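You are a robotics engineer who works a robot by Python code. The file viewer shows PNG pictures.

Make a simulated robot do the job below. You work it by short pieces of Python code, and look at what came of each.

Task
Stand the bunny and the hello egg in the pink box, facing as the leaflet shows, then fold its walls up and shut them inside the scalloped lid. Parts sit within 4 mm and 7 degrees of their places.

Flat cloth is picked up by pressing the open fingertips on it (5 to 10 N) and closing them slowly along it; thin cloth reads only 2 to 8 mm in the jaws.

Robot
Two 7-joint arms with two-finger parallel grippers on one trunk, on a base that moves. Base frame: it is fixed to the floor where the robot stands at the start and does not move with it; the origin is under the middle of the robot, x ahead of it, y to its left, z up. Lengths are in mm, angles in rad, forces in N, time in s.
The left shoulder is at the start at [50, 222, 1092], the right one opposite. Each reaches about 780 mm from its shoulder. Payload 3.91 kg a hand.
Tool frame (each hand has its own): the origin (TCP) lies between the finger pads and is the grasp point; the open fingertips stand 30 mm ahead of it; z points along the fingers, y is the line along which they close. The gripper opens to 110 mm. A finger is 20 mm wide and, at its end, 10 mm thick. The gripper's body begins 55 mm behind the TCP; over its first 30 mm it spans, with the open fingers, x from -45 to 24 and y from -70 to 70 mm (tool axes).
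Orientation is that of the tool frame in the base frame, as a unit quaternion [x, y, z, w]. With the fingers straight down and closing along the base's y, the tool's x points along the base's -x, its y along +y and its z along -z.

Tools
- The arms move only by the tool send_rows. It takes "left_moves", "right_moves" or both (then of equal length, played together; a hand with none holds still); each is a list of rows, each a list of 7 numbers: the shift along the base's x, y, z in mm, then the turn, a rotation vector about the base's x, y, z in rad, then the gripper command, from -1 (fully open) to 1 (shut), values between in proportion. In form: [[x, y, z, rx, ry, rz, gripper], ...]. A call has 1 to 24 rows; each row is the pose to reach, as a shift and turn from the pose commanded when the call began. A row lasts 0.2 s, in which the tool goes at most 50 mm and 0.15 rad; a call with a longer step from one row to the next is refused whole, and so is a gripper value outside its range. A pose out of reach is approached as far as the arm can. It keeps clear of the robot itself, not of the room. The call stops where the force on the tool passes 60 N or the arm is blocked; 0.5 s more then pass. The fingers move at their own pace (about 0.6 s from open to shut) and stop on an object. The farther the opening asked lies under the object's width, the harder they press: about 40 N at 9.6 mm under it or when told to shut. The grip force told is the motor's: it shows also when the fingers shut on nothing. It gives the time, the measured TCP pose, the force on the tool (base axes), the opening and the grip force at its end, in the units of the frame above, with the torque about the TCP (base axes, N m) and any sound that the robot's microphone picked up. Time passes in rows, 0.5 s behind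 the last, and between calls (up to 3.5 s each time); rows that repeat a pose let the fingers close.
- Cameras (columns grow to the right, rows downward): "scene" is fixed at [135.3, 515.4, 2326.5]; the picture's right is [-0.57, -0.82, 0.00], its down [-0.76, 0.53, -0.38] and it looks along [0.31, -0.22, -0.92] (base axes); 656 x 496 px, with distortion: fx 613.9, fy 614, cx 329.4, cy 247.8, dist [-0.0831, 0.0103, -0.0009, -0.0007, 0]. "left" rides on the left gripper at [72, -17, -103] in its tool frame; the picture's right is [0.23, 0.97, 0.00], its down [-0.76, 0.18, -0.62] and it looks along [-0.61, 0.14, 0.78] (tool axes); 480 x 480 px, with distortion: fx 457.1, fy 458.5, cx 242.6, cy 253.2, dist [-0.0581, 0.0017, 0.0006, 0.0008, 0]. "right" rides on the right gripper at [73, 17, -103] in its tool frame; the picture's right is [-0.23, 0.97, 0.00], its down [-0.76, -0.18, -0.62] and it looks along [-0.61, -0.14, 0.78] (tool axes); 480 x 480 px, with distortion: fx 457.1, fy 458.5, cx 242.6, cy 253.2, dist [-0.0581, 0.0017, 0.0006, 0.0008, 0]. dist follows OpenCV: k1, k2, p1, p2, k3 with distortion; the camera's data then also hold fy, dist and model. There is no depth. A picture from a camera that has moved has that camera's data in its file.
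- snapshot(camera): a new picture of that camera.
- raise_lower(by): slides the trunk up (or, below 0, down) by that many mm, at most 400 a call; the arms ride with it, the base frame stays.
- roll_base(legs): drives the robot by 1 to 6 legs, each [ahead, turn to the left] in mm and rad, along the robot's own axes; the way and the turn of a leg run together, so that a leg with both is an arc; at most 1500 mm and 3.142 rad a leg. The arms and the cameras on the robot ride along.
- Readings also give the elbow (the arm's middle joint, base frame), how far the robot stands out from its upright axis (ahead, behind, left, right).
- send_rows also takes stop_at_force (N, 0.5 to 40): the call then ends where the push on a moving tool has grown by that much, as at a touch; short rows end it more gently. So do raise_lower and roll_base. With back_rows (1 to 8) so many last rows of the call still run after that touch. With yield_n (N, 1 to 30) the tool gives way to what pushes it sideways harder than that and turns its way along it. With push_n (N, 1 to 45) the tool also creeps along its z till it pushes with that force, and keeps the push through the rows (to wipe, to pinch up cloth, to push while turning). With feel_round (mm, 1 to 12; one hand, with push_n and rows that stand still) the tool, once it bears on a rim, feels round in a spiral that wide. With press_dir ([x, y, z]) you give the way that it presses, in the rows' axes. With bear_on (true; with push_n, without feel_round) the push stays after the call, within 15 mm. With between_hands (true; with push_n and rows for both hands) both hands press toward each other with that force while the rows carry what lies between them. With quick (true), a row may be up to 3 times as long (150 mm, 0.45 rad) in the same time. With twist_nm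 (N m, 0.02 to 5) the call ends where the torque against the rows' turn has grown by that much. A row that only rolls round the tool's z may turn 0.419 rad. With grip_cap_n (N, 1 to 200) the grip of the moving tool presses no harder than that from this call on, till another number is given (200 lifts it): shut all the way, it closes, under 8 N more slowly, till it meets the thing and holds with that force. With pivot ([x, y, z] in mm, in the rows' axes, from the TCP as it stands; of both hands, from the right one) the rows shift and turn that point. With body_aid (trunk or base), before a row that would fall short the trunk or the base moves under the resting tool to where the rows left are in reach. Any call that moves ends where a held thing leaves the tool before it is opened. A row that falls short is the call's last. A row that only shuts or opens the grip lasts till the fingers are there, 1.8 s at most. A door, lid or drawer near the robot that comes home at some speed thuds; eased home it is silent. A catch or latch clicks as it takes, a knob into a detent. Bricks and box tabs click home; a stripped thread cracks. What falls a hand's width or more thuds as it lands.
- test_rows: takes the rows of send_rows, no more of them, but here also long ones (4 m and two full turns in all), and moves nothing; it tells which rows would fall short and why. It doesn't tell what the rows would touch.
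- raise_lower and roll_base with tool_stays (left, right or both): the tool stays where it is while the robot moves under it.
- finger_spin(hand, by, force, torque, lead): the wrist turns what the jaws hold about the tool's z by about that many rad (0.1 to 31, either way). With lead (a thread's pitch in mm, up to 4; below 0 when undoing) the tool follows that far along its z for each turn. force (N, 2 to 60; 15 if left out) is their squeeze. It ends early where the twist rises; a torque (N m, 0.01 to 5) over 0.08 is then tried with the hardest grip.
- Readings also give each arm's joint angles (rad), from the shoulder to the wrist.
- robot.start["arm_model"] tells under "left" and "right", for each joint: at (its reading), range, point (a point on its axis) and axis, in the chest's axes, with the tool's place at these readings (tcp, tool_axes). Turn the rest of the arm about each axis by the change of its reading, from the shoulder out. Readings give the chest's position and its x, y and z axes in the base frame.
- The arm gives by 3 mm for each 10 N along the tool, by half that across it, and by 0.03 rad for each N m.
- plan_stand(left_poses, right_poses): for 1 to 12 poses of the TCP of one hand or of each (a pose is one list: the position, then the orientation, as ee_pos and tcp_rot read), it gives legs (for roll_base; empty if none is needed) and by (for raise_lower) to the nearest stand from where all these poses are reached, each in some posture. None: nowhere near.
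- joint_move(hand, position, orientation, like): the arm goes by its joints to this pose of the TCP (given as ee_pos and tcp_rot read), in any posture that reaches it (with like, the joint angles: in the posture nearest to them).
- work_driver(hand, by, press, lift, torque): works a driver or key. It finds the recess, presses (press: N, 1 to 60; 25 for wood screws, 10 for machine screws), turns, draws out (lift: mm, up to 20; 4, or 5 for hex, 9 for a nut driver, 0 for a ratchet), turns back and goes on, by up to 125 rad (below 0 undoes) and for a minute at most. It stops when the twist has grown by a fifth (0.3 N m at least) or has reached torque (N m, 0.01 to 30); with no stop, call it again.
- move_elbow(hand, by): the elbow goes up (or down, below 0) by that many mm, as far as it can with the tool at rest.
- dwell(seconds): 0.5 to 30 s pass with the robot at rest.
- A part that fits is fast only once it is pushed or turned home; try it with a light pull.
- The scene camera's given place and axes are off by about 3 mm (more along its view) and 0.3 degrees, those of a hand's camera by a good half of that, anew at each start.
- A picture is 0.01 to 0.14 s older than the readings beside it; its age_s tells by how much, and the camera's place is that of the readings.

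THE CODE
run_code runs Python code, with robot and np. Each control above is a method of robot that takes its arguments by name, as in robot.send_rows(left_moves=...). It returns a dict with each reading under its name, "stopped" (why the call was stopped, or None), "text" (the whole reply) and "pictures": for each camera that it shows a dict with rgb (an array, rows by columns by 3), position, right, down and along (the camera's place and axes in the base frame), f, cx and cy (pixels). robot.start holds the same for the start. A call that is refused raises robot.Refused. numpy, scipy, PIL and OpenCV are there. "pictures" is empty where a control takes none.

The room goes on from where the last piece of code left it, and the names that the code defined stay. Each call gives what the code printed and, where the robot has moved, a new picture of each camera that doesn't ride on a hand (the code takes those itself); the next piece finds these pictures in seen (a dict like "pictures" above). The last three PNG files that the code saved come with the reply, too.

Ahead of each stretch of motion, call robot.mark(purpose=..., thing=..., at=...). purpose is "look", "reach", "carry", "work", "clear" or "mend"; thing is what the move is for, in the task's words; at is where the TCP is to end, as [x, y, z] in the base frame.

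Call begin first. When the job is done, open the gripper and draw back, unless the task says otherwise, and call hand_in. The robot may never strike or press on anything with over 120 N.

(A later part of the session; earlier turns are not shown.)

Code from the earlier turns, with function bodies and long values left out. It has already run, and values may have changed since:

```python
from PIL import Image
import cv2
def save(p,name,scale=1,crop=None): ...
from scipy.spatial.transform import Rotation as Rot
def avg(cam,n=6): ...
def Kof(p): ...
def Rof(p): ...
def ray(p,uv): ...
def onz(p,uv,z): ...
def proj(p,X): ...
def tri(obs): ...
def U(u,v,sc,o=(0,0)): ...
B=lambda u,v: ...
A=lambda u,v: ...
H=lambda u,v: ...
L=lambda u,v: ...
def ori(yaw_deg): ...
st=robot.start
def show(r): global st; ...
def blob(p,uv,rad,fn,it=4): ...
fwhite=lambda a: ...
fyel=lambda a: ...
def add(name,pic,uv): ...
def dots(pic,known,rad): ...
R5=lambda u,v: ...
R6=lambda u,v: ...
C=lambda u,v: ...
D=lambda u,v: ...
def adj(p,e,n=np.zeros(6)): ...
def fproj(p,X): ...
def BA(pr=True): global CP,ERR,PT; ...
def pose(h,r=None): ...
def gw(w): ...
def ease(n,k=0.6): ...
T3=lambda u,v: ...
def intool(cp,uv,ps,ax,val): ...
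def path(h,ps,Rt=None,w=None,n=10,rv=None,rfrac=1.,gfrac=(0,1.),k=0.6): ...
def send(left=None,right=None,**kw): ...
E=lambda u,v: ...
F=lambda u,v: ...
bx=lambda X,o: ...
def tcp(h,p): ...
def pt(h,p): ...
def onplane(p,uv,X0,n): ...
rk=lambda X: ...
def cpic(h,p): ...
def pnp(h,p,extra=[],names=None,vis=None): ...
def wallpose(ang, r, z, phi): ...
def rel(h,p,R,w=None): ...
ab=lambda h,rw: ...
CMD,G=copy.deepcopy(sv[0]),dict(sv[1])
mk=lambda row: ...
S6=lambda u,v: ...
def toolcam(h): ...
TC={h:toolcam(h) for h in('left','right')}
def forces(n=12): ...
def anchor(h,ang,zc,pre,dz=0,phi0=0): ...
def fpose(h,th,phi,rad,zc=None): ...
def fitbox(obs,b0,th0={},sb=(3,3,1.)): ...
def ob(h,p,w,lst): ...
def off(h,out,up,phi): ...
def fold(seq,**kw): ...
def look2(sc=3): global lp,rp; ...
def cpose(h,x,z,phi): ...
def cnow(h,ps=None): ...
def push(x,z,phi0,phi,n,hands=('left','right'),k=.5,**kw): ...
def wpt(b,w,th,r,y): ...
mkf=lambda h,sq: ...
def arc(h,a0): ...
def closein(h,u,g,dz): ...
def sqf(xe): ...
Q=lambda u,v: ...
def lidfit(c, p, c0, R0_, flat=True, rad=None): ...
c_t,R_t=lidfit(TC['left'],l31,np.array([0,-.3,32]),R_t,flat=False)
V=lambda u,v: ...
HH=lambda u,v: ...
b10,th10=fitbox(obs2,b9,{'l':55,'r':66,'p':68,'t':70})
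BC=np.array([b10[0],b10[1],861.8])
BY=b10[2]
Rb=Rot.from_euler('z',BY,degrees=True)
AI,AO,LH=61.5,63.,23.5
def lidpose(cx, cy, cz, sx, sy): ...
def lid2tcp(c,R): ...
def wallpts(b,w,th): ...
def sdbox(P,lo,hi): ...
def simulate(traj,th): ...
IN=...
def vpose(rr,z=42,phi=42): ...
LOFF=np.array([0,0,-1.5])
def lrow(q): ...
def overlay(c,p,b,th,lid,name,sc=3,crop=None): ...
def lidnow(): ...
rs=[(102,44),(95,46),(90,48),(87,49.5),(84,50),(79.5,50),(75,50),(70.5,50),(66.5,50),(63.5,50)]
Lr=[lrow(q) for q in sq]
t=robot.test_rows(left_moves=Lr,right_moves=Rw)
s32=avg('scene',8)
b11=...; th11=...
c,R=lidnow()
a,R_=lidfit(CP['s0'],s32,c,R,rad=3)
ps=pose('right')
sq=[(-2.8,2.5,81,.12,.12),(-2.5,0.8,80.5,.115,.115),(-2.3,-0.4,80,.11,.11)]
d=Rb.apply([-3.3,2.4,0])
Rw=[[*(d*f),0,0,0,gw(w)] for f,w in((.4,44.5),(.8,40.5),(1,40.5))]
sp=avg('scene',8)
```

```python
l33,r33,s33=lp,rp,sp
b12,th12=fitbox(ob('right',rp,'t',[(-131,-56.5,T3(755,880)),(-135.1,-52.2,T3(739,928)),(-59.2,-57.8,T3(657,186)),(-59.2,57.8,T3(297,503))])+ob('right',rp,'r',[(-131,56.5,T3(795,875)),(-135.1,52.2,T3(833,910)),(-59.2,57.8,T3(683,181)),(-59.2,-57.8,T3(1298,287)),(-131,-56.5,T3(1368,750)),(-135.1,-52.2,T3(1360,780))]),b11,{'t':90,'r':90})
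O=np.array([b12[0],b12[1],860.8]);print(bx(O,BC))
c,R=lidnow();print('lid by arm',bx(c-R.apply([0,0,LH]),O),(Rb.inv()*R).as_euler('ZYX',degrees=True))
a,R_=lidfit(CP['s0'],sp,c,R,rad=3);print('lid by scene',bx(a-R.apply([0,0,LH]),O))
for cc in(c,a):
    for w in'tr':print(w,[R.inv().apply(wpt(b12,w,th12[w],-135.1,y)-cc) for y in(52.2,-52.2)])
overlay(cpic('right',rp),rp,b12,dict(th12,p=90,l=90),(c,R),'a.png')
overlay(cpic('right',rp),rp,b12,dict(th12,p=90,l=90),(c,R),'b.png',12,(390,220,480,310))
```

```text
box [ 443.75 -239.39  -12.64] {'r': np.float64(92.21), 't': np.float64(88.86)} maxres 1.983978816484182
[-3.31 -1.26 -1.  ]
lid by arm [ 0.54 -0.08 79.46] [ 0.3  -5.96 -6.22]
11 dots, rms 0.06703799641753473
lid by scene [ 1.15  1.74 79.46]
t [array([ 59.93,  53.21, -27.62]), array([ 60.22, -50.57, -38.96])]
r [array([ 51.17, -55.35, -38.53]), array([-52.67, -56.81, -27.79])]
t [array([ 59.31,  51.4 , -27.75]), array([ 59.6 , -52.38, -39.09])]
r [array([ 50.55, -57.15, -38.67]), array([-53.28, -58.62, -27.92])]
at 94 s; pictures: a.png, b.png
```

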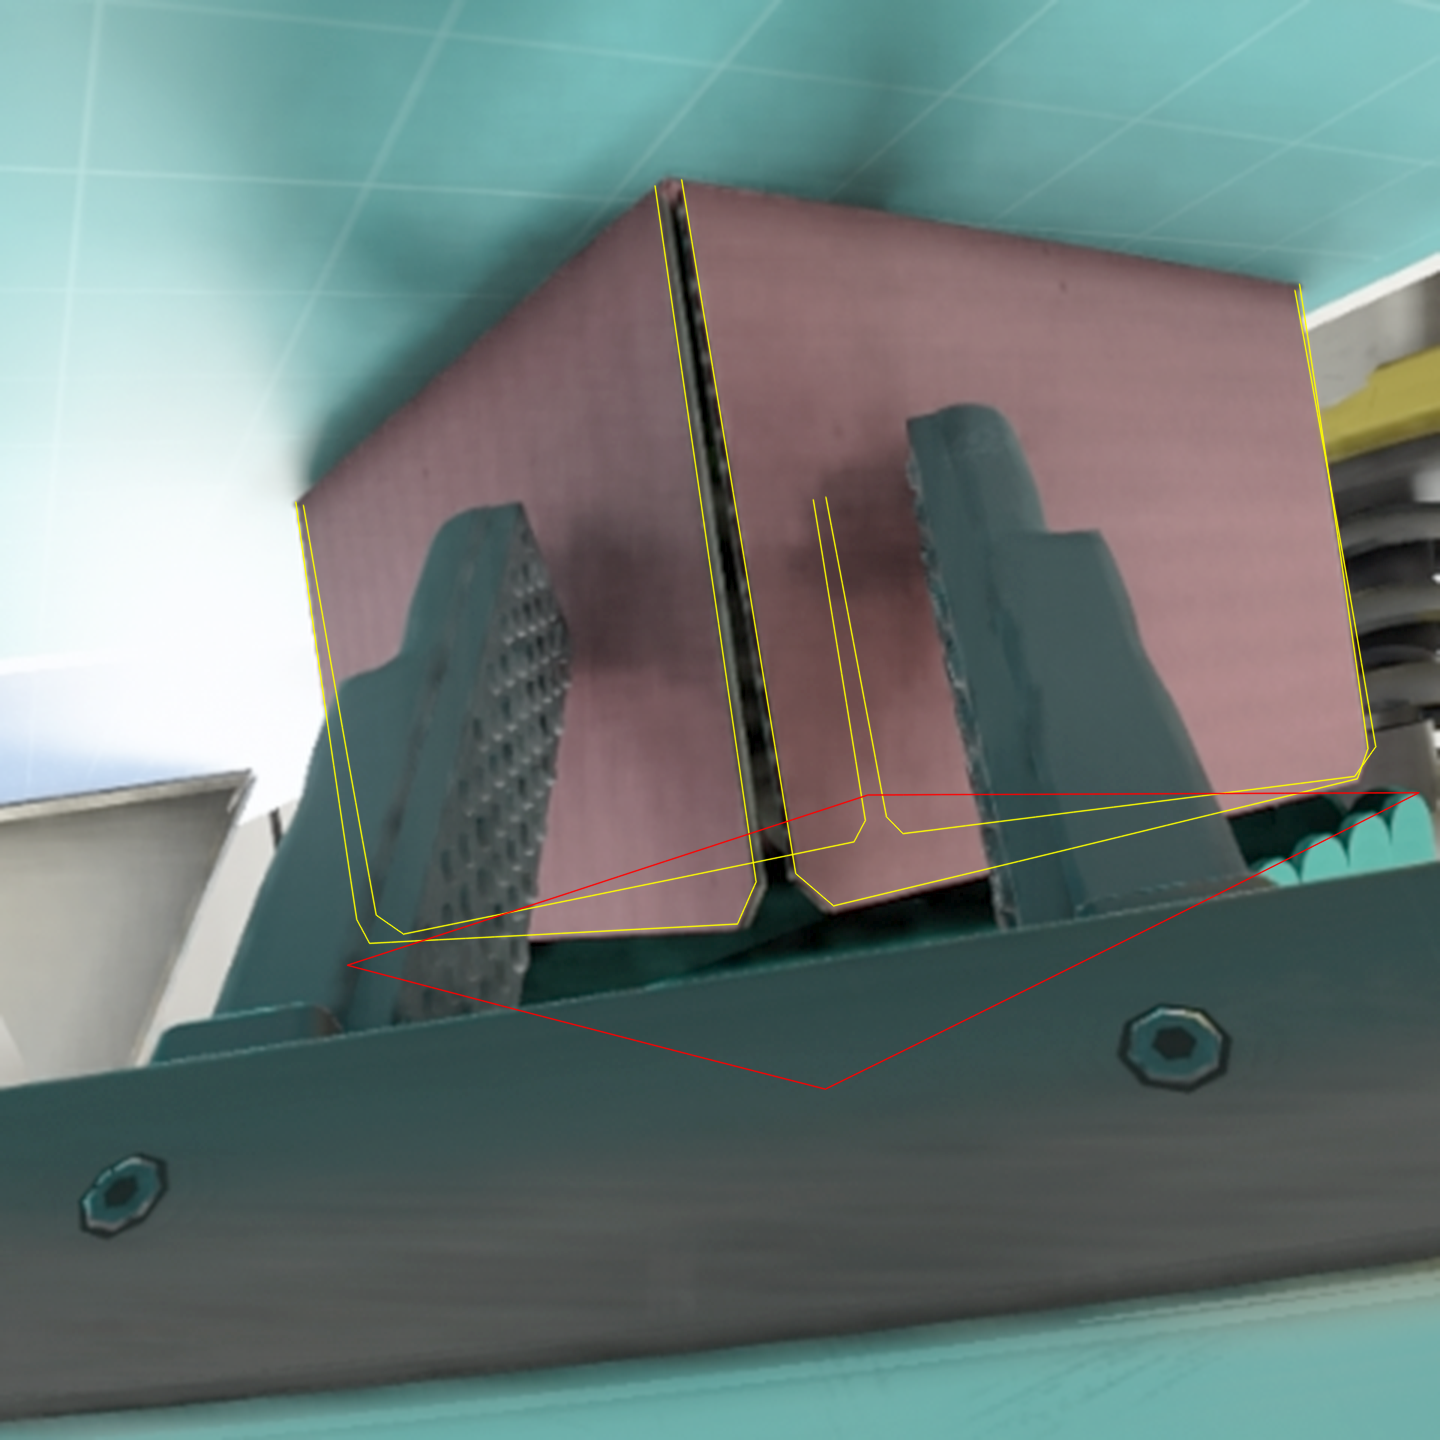

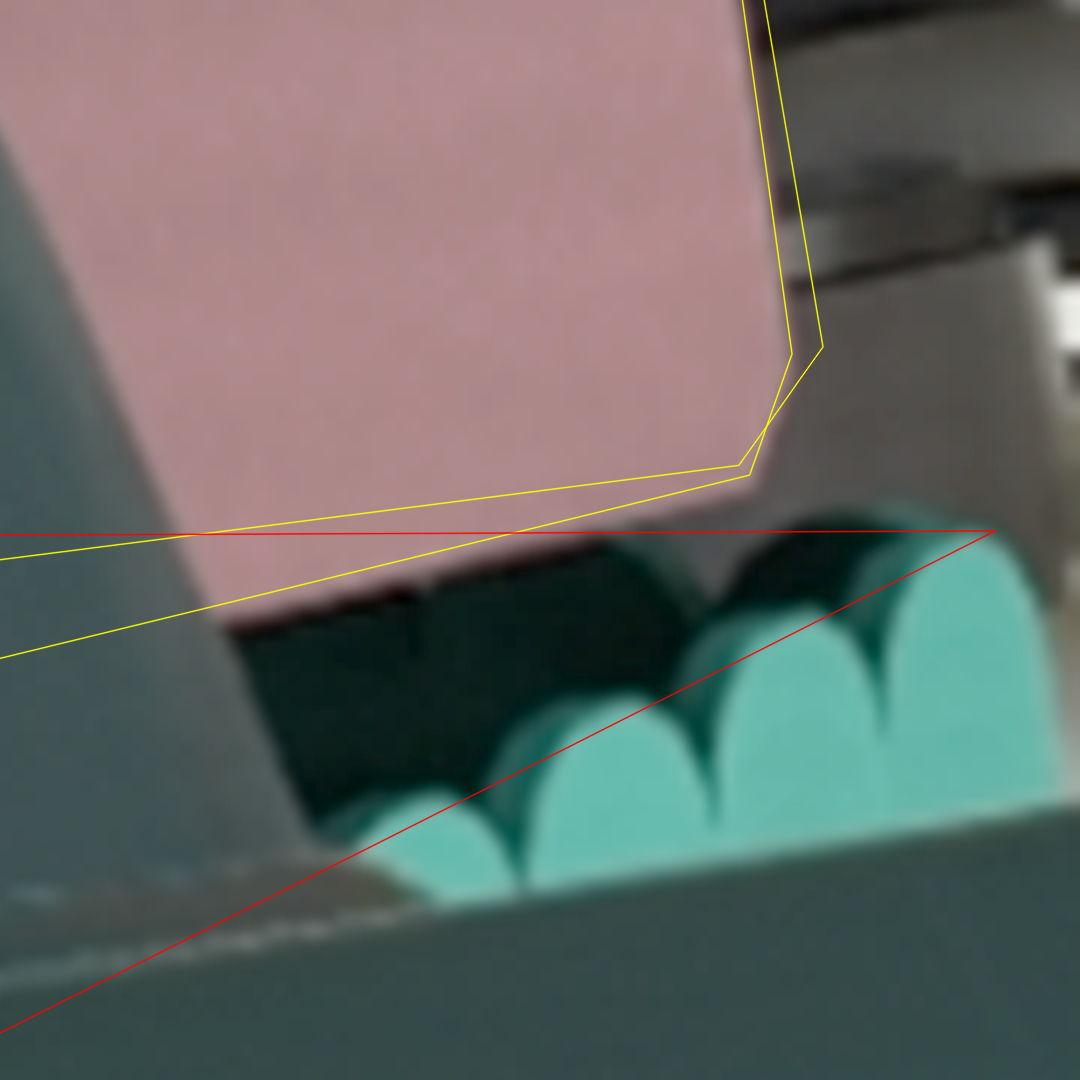

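```python
AI=61.
Rb_keep=Rb
sq=[(-2.1,-0.7,79.5,.11,.11),(-2.1,-0.9,78,.10,.10),(-2.1,-1,75.5,.085,.085),(-2.2,-1,73,.065,.065),(-2.4,-1.1,70.5,.042,.042),(-2.6,-1.1,68,.02,.02),(-2.8,-1.2,66,0,0)]
def lrow(q,dy=0.3):
    c,R=lidpose(*q);p,R=lid2tcp(c,R*Rot.from_euler('z',dy,degrees=True));return rel('left',p+LOFF,R)
d=Rb.apply([-1.3,0,0])
Rw=[[*d,0,0,0,G['right']]]*len(sq)
robot.mark(purpose='carry',thing='scalloped lid',at=list(lid2tcp(*lidpose(*sq[-1]))[0]))
r=send(left=[lrow(q) for q in sq],right=Rw,stop_at_force=4);look2(3)
c2,R2_=lidfit(TC['left'],lp,c_t,R_t,flat=False);print(c2,np.degrees((R2_*R_t.inv()).as_rotvec()))
sp=avg('scene',8);save(sp,'a.png',14,(455,185,545,260))
```

```text
t 95.9 stopped None
left [ 443.8 -239.7  982.3] ypr [-57.39   0.05  -0.16] F [ 0.   0.2 -0.4] T [ 0.04 -0.02  0.01] w 20.4 gf 31.5 
   q [ 1.78 -0.11 -1.56  1.26  1.77 -1.62  0.68] el [ 454.9   50.6 1154.9]
right [ 492.7 -315.4  913.7] ypr [121.94 -50.18  -0.46] F [ 0.2 -0.7  0. ] T [-0.02 -0.01  0.  ] w 40.3 gf 0.1 
   q [ 1.57  0.52 -1.82  0.91 -0.64  1.79  1.11] el [ 283.1 -442.9 1089.2]
>> left joints allow a turn about the tool's z of: [3.665, -2.443]
>> right joints allow a turn about the tool's z of: [2.094, -4.189]
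cmd left [ 444.73 -238.94  980.49]
cmd right [ 492.42 -314.41  914.42]
26 dots, rms 0.04804717096075406
[-0.2  -0.58 31.68] [-0.01  0.01 -0.01]
at 96 s; pictures: scene, l.png, r.png, a.png
```

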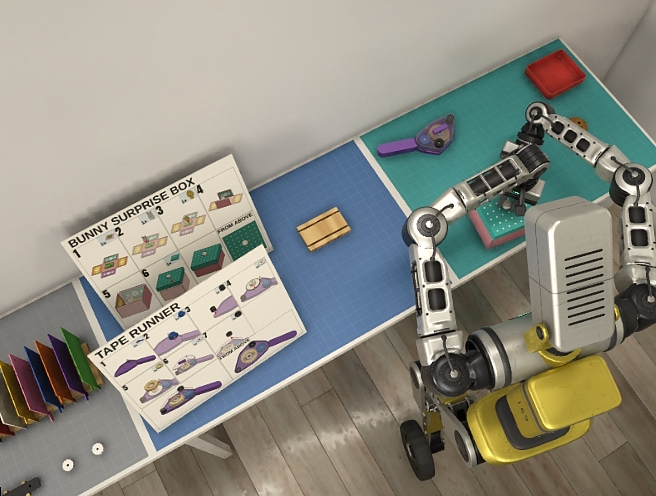

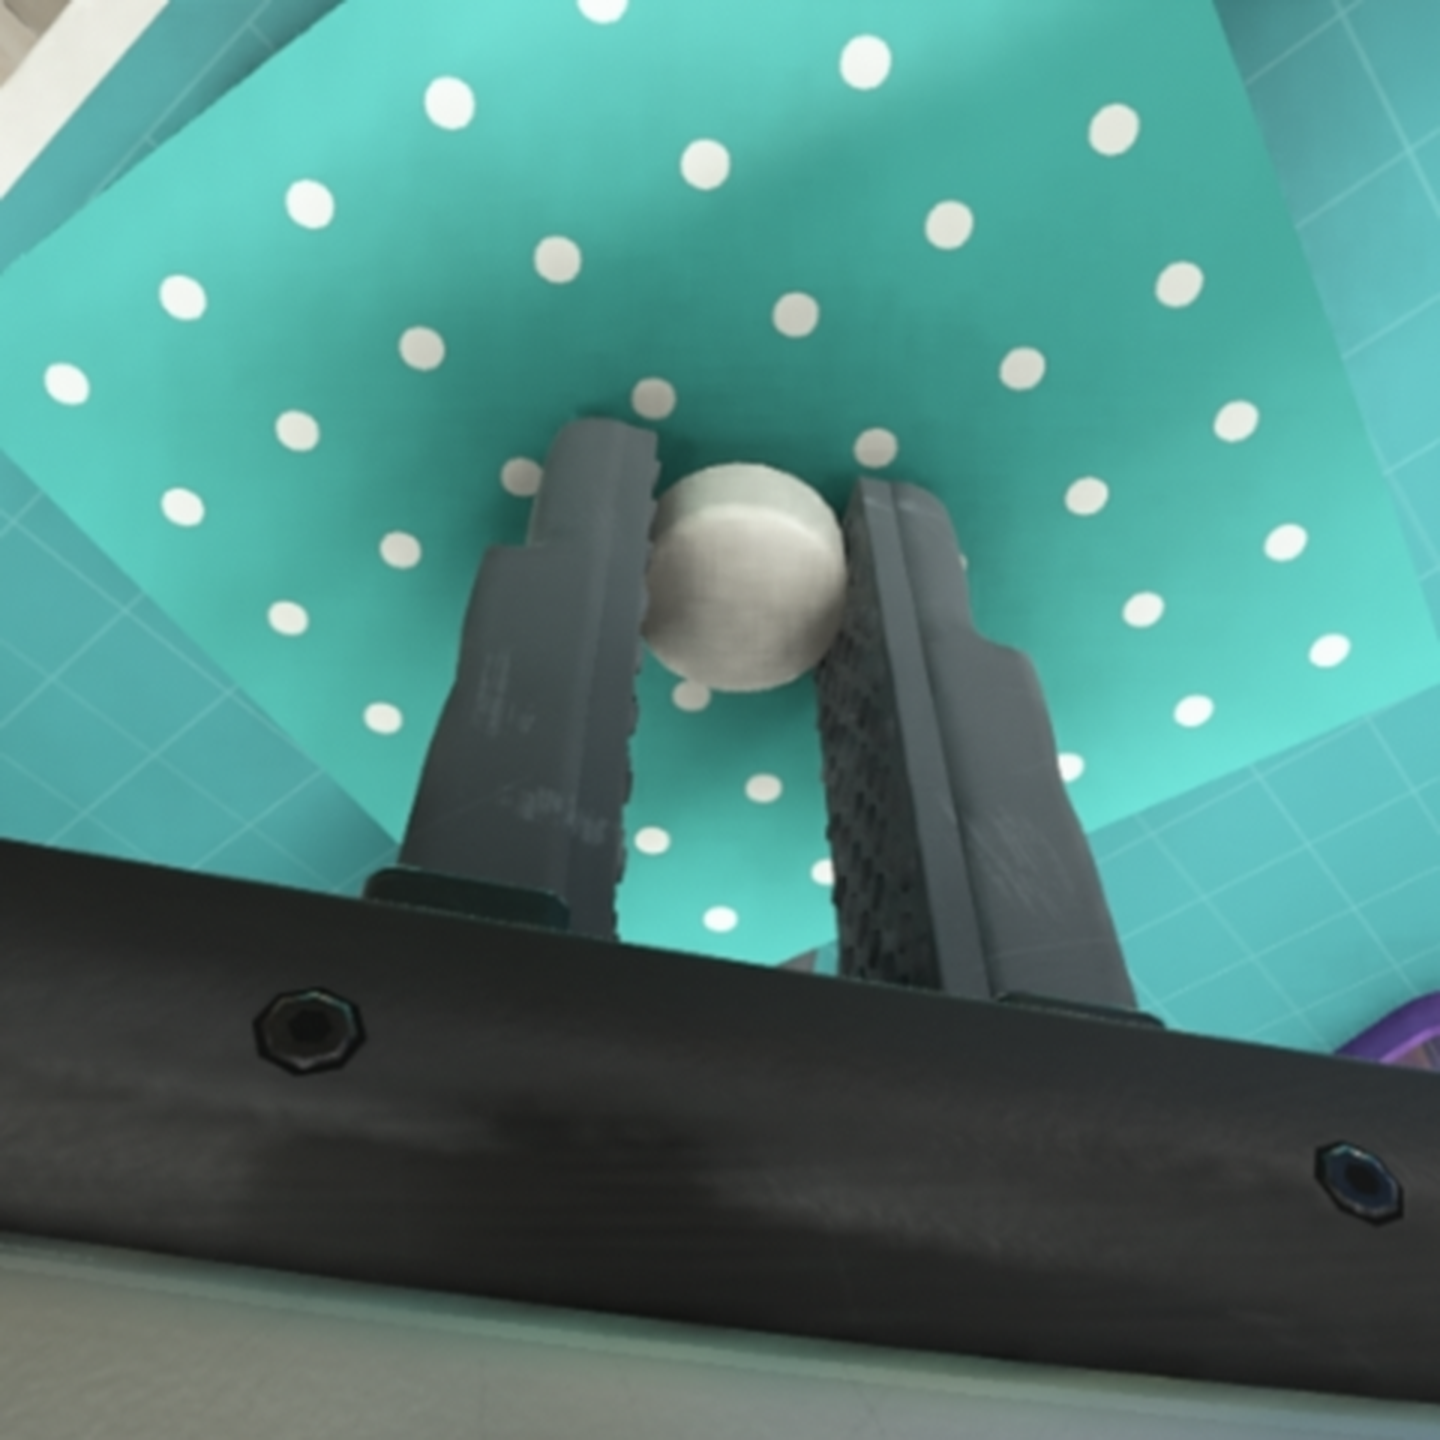

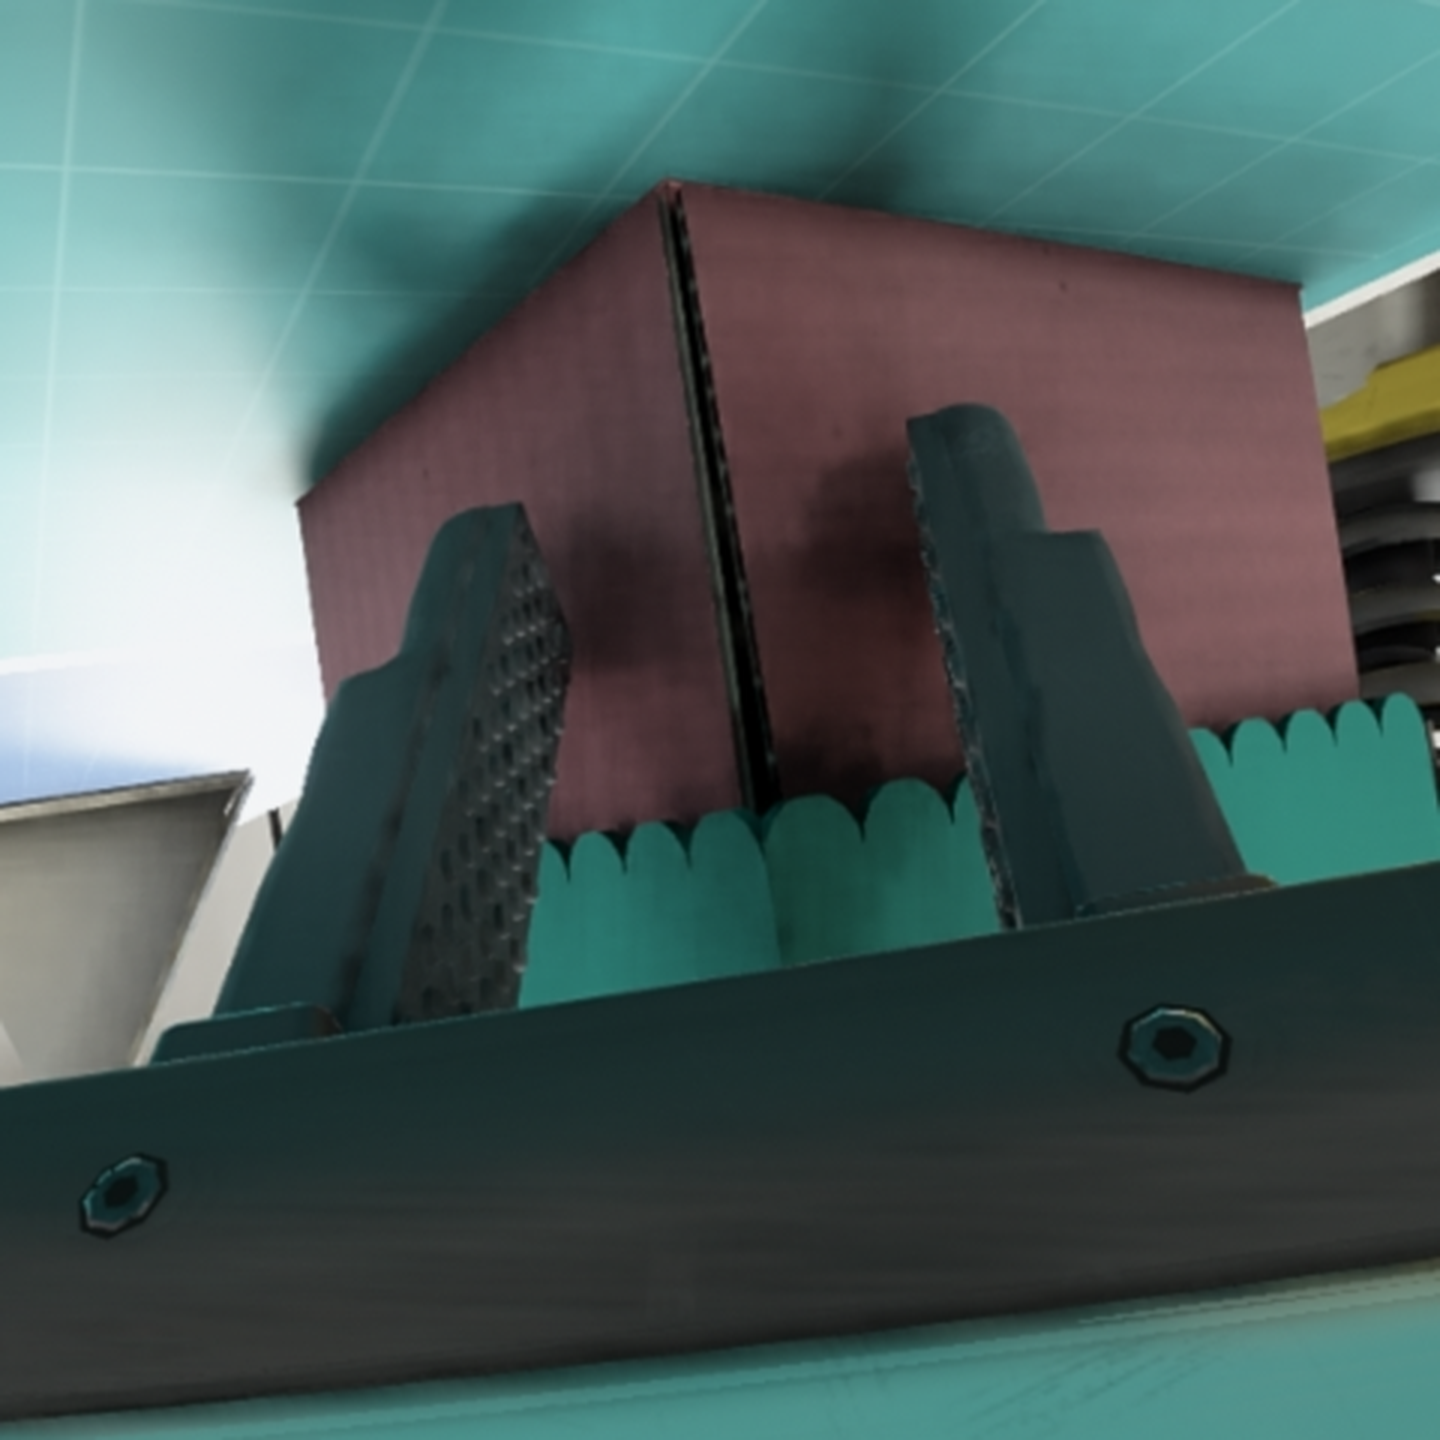

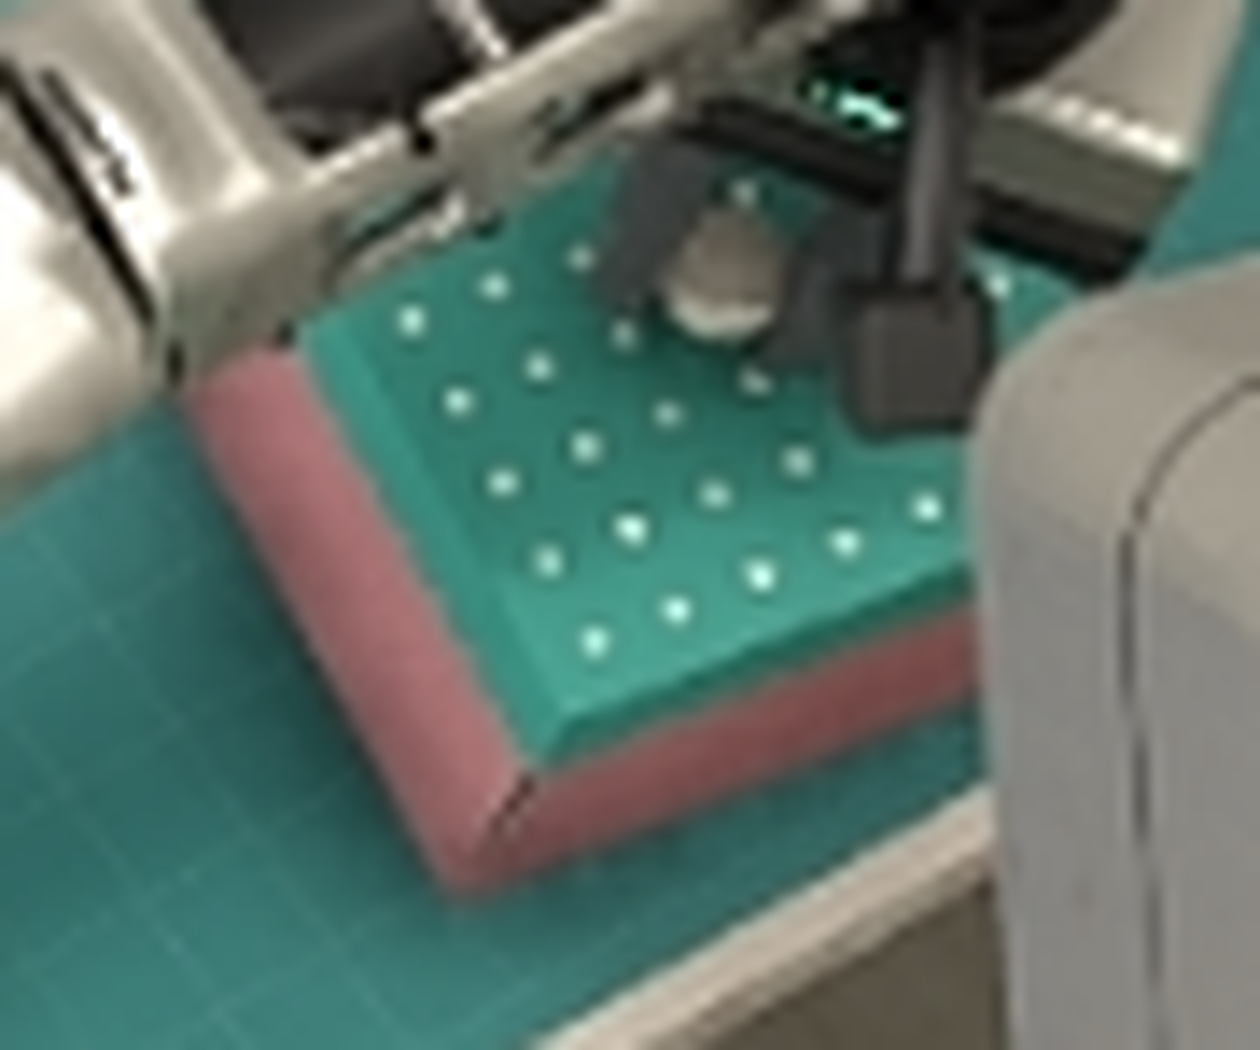

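```python
dz=[2,5,8,10.5,12.3,13.7,15]
dv=Rb.apply([1,-1,0])/np.sqrt(2)
Lr=[[*Rb.apply([-0.4,0,-z]),0,0,0,1.] for z in dz];Rw=[[*(dv*a),0,0,0,G['right']] for a in(2,6,11,16,21,26,30)]
robot.mark(purpose='work',thing='scalloped lid',at=list(CMD['left'][0]-[0,0,12]))
r=send(left=Lr,right=Rw,stop_at_force=8);look2(3)
c2,R2_=lidfit(TC['left'],lp,c_t,R_t,flat=False);print(c2,np.degrees((R2_*R_t.inv()).as_rotvec()));print(lidnow()[0])
```

```text
t 97.7 stopped None
left [ 443.6 -239.   969.8] ypr [-57.39  -0.16  -0.05] F [-0.5 -0.6  4.9] T [ 0.1  -0.03  0.01] w 20.4 gf 31.2 
   q [ 1.75 -0.11 -1.57  1.27  1.75 -1.6   0.68] el [ 457.4   49.5 1144.9]
right [ 508.3 -341.4  914.3] ypr [121.87 -50.13  -0.32] F [ 0.5 -1.   0.7] T [ 0.   -0.01 -0.02] w 40.0 gf 0.1 
   q [ 1.55  0.42 -1.82  0.65 -0.66  1.92  1.  ] el [ 304.6 -421.5 1082.1]
>> left joints allow a turn about the tool's z of: [3.665, -2.618]
>> right joints allow a turn about the tool's z of: [2.094, -4.014]
cmd left [ 444.34 -238.85  965.49]
cmd right [ 508.28 -339.88  914.42]
26 dots, rms 0.05057947743855095
[-0.18 -0.58 31.68] [-0.03  0.16 -0.  ]
[ 443.24 -239.55  938.11]
at 98 s; pictures: scene, l.png, r.png
```

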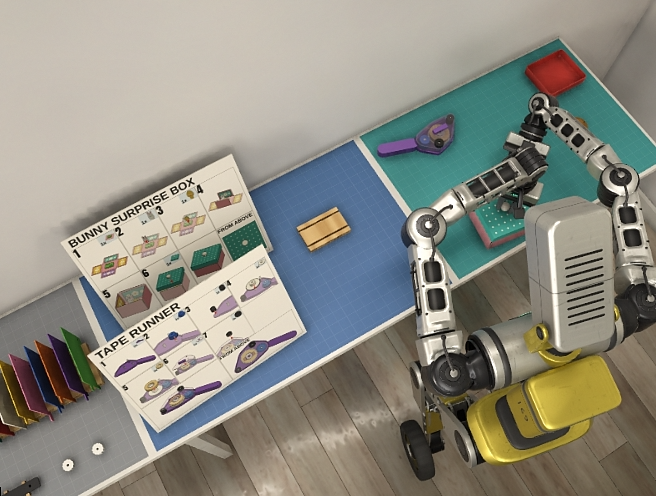

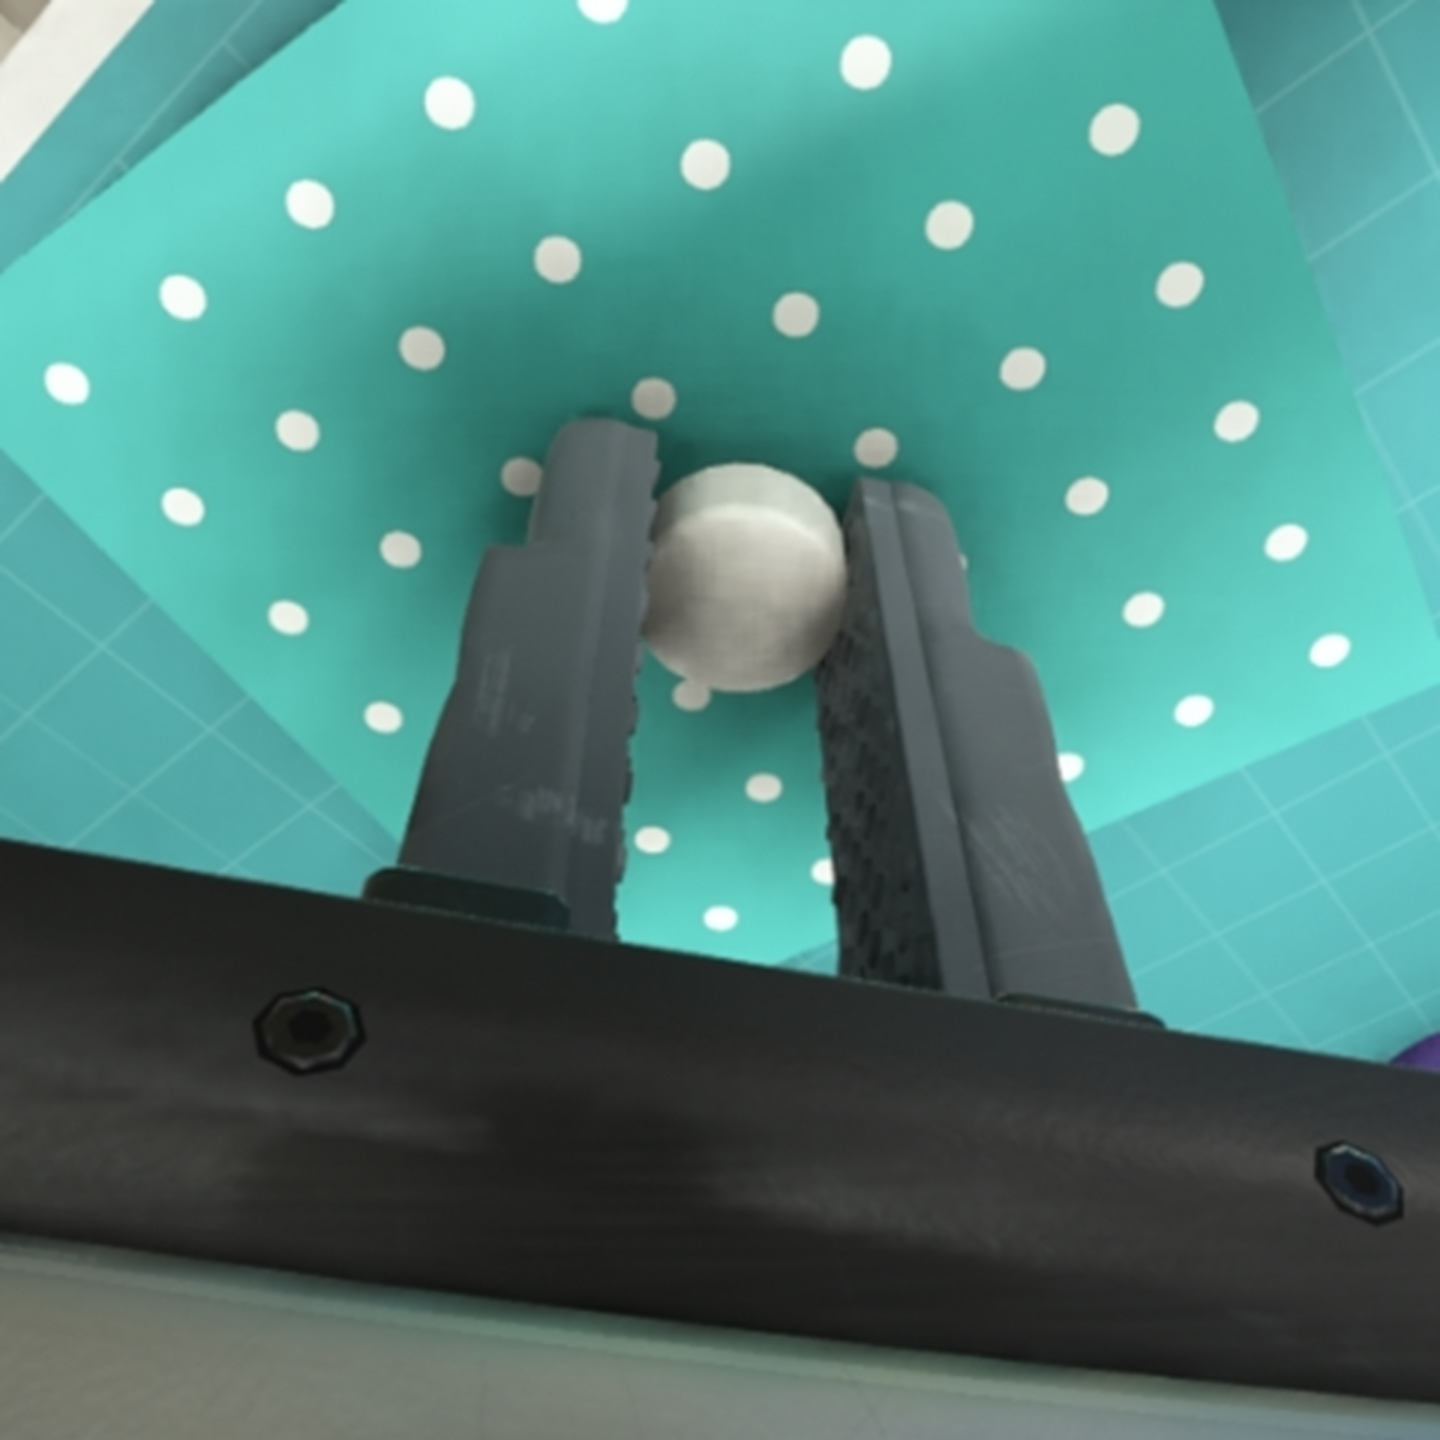

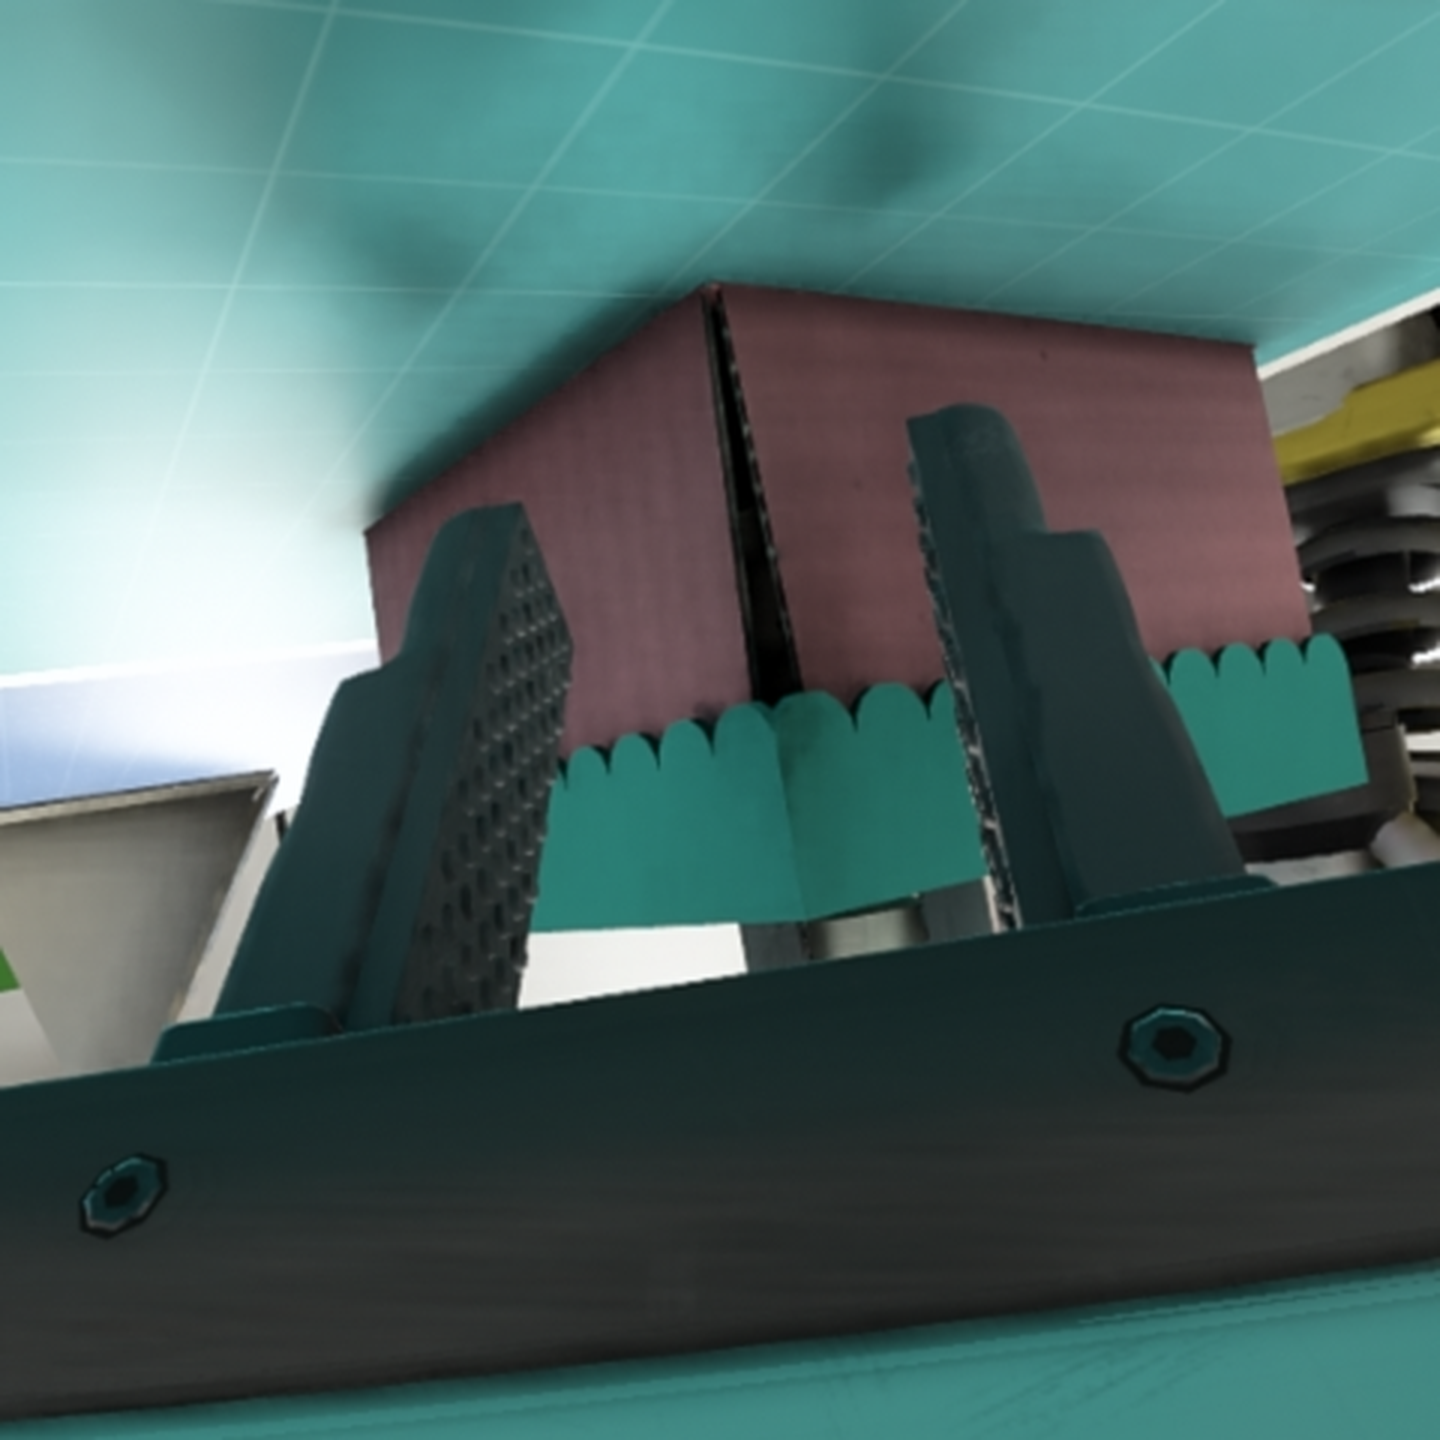

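```python
pR,RR=wallpose(BY-45,150,990,20)
print(pR)
pL=np.array([420.,-90,1080.])
rl=path('left',[CMD['left'][0]+[0,0,45],CMD['left'][0]+[-4,25,85],pL],None,w=70,n=12)
rr=path('right',[pR],RR,w=70,n=12)
print(np.round(rl,2));print(np.round(rr,2))
print(robot.test_rows(left_moves=rl,right_moves=rr)['text'])
print(st['text'])
```

```text
[ 536.92 -382.95 1014.77]
[[  0.     0.    10.59   0.     0.     0.     0.94]
 [  0.     0.    25.48   0.     0.     0.     0.86]
 [  0.     0.    43.04   0.     0.     0.     0.75]
 [ -0.93   5.83  63.52   0.     0.     0.     0.63]
 [ -3.4   21.25  82.31   0.     0.     0.     0.5 ]
 [ -6.06  37.72  91.94   0.     0.     0.     0.36]
 [ -9.14  56.64  99.93   0.     0.     0.     0.23]
 [-12.54  77.38 106.25   0.     0.     0.     0.09]
 [-16.05  98.7  110.65   0.     0.     0.    -0.03]
 [-19.4  118.97 113.2    0.     0.     0.    -0.13]
 [-22.27 136.35 114.28   0.     0.     0.    -0.22]
 [-24.34 148.85 114.51   0.     0.     0.    -0.27]]
[[  1.29  -1.94   4.53  -0.02  -0.01  -0.     0.24]
 [  3.18  -4.79  11.15  -0.05  -0.03  -0.     0.2 ]
 [  5.55  -8.34  19.44  -0.09  -0.05  -0.     0.16]
 [  8.27 -12.44  28.99  -0.13  -0.08  -0.     0.11]
 [ 11.24 -16.9   39.37  -0.17  -0.11  -0.     0.05]
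 [ 14.32 -21.53  50.17  -0.22  -0.14  -0.    -0.  ]
 [ 17.4  -26.17  60.97  -0.27  -0.17  -0.    -0.06]
 [ 20.37 -30.63  71.36  -0.32  -0.2   -0.    -0.12]
 [ 23.09 -34.72  80.91  -0.36  -0.22  -0.    -0.17]
 [ 25.46 -38.28  89.2   -0.4   -0.25  -0.    -0.21]
 [ 27.35 -41.12  95.82  -0.42  -0.26  -0.    -0.25]
 [ 28.64 -43.07 100.35  -0.44  -0.28  -0.    -0.27]]
every row is in reach
t: 97.7
left_ee_pos: [443.6, -239.0, 969.8]
left_tcp_rot: [0.48, 0.877, -0.001, 0.001]
left_wrist_force: [-0.5, -0.6, 4.9]
left_torque: [0.1, -0.03, 0.01]
left_gripper_width: 20.4
left_finger_force: 31.2
left_joint angles: [1.754, -0.112, -1.573, 1.272, 1.751, -1.6, 0.682]
left_elbow: [457.4, 49.5, 1144.9]
right_ee_pos: [508.3, -341.4, 914.3]
right_tcp_rot: [0.791, -0.441, -0.369, -0.208]
right_wrist_force: [0.5, -1.0, 0.7]
right_torque: [0.0, -0.01, -0.02]
right_gripper_width: 40.0
right_finger_force: 0.1
right_joint angles: [1.55, 0.424, -1.82, 0.653, -0.658, 1.915, 0.998]
right_elbow: [304.6, -421.5, 1082.1]
left joints allow a turn about the tool's z of: [3.665, -2.618]
right joints allow a turn about the tool's z of: [2.094, -4.014]
trunk travel left (down, up): [-334.0, 148.0]
robot x, y, heading: [84.0, -8.5, -0.295]
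stands out: [660.0, 293.0, 293.0, 388.0]
chest position: [83.3, -11.6, 1092.5]
chest axes: [[0.9556, -0.2945, 0.0002], [0.2945, 0.9556, -0.0001], [-0.0002, 0.0002, 1.0]]
at 98 s; pictures: scene
```

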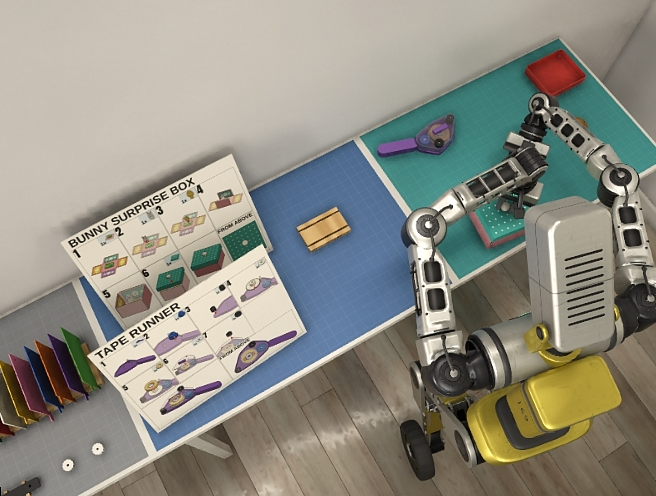

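```python
robot.mark(purpose='clear',thing='scalloped lid',at=[float(x) for x in pL])
r=send(left=[[0,0,3.5,0,0,0,1.0],[0,0,3.5,0,0,0,gw(50)]])
print(r['left_gripper_width'],r['left_wrist_force'],r['left_ee_pos'],r['stopped'])
if r['left_gripper_width']>40:
    rl=path('left',[CMD['left'][0]+[0,0,42],CMD['left'][0]+[-4,25,82],pL],None,w=70,n=10)
    rr=path('right',[pR],RR,w=70,n=10)
    r=send(left=rl,right=rr)
    print(r['text'])
look2(2)
sp=avg('scene',4);save(sp,'s.png',6,(440,160,570,280))
```

```text
t 98.3 stopped None
left [ 444.3 -239.5  969.5] ypr [-57.39   0.4   -0.22] F [ 0.3  0.  -0.4] T [ 0.    0.   -0.01] w 50.1 gf 0.0 
   q [ 1.75 -0.12 -1.57  1.26  1.76 -1.61  0.68] el [ 455.5   44.9 1143.7]
right [ 508.2 -341.3  914.1] ypr [121.8  -50.08  -0.18] F [ 0.4 -0.8  0.3] T [ 0.05  0.01 -0.01] w 40.0 gf 0.1 
   q [ 1.55  0.42 -1.82  0.65 -0.66  1.92  1.  ] el [ 304.6 -421.5 1082.1]
>> left joints allow a turn about the tool's z of: [3.665, -2.618]
cmd left [ 444.34 -238.85  968.99]
50.1 [0.3, 0.0, -0.4] [444.3, -239.5, 969.5] None
t 100.7 stopped None
left [ 420.1  -90.  1081.5] ypr [-57.39   0.14  -0.47] F [-0.2  0.4  0.6] T [-0.03 -0.02  0.  ] w 69.2 gf 0.1 
   q [ 1.94  0.34 -1.37  1.79  2.   -1.79  0.83] el [ 475.8  185.3 1197.7]
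right [ 536.2 -383.7 1015.5] ypr [121.75 -20.26   0.08] F [ 1.3 -0.7 -0.2] T [0.01 0.03 0.03] w 70.2 gf 0.1 
   q [ 1.88  0.47 -1.9   0.83 -0.94  1.8   1.09] el [ 280.8 -430.4 1171.6]
>> left joints allow a turn about the tool's z of: [3.84, -2.793]
>> right joints allow a turn about the tool's z of: [2.094, -4.189]
cmd left [ 420.  -90. 1080.]
cmd right [ 536.92 -382.95 1014.77]
t: 100.7
left_ee_pos: [420.1, -90.0, 1081.5]
left_tcp_rot: [0.48, 0.877, -0.003, -0.003]
left_wrist_force: [-0.2, 0.4, 0.6]
left_torque: [-0.03, -0.02, 0.0]
left_gripper_width: 69.2
left_finger_force: 0.1
left_joint angles: [1.936, 0.342, -1.367, 1.792, 1.997, -1.794, 0.834]
left_elbow: [475.8, 185.3, 1197.7]
right_ee_pos: [536.2, -383.7, 1015.5]
right_tcp_rot: [0.86, -0.479, -0.154, -0.085]
right_wrist_force: [1.3, -0.7, -0.2]
right_torque: [0.01, 0.03, 0.03]
right_gripper_width: 70.2
right_finger_force: 0.1
right_joint angles: [1.88, 0.466, -1.895, 0.827, -0.935, 1.799, 1.087]
right_elbow: [280.8, -430.4, 1171.6]
left joints allow a turn about the tool's z of: [3.84, -2.793]
right joints allow a turn about the tool's z of: [2.094, -4.189]
trunk travel left (down, up): [-334.0, 148.0]
robot x, y, heading: [84.0, -8.4, -0.295]
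stands out: [642.0, 293.0, 361.0, 405.0]
chest position: [83.4, -11.6, 1092.6]
chest axes: [[0.9556, -0.2945, 0.0001], [0.2945, 0.9556, -0.0002], [0.0, 0.0002, 1.0]]
at 101 s; pictures: scene, l.png, r.png, s.png
```

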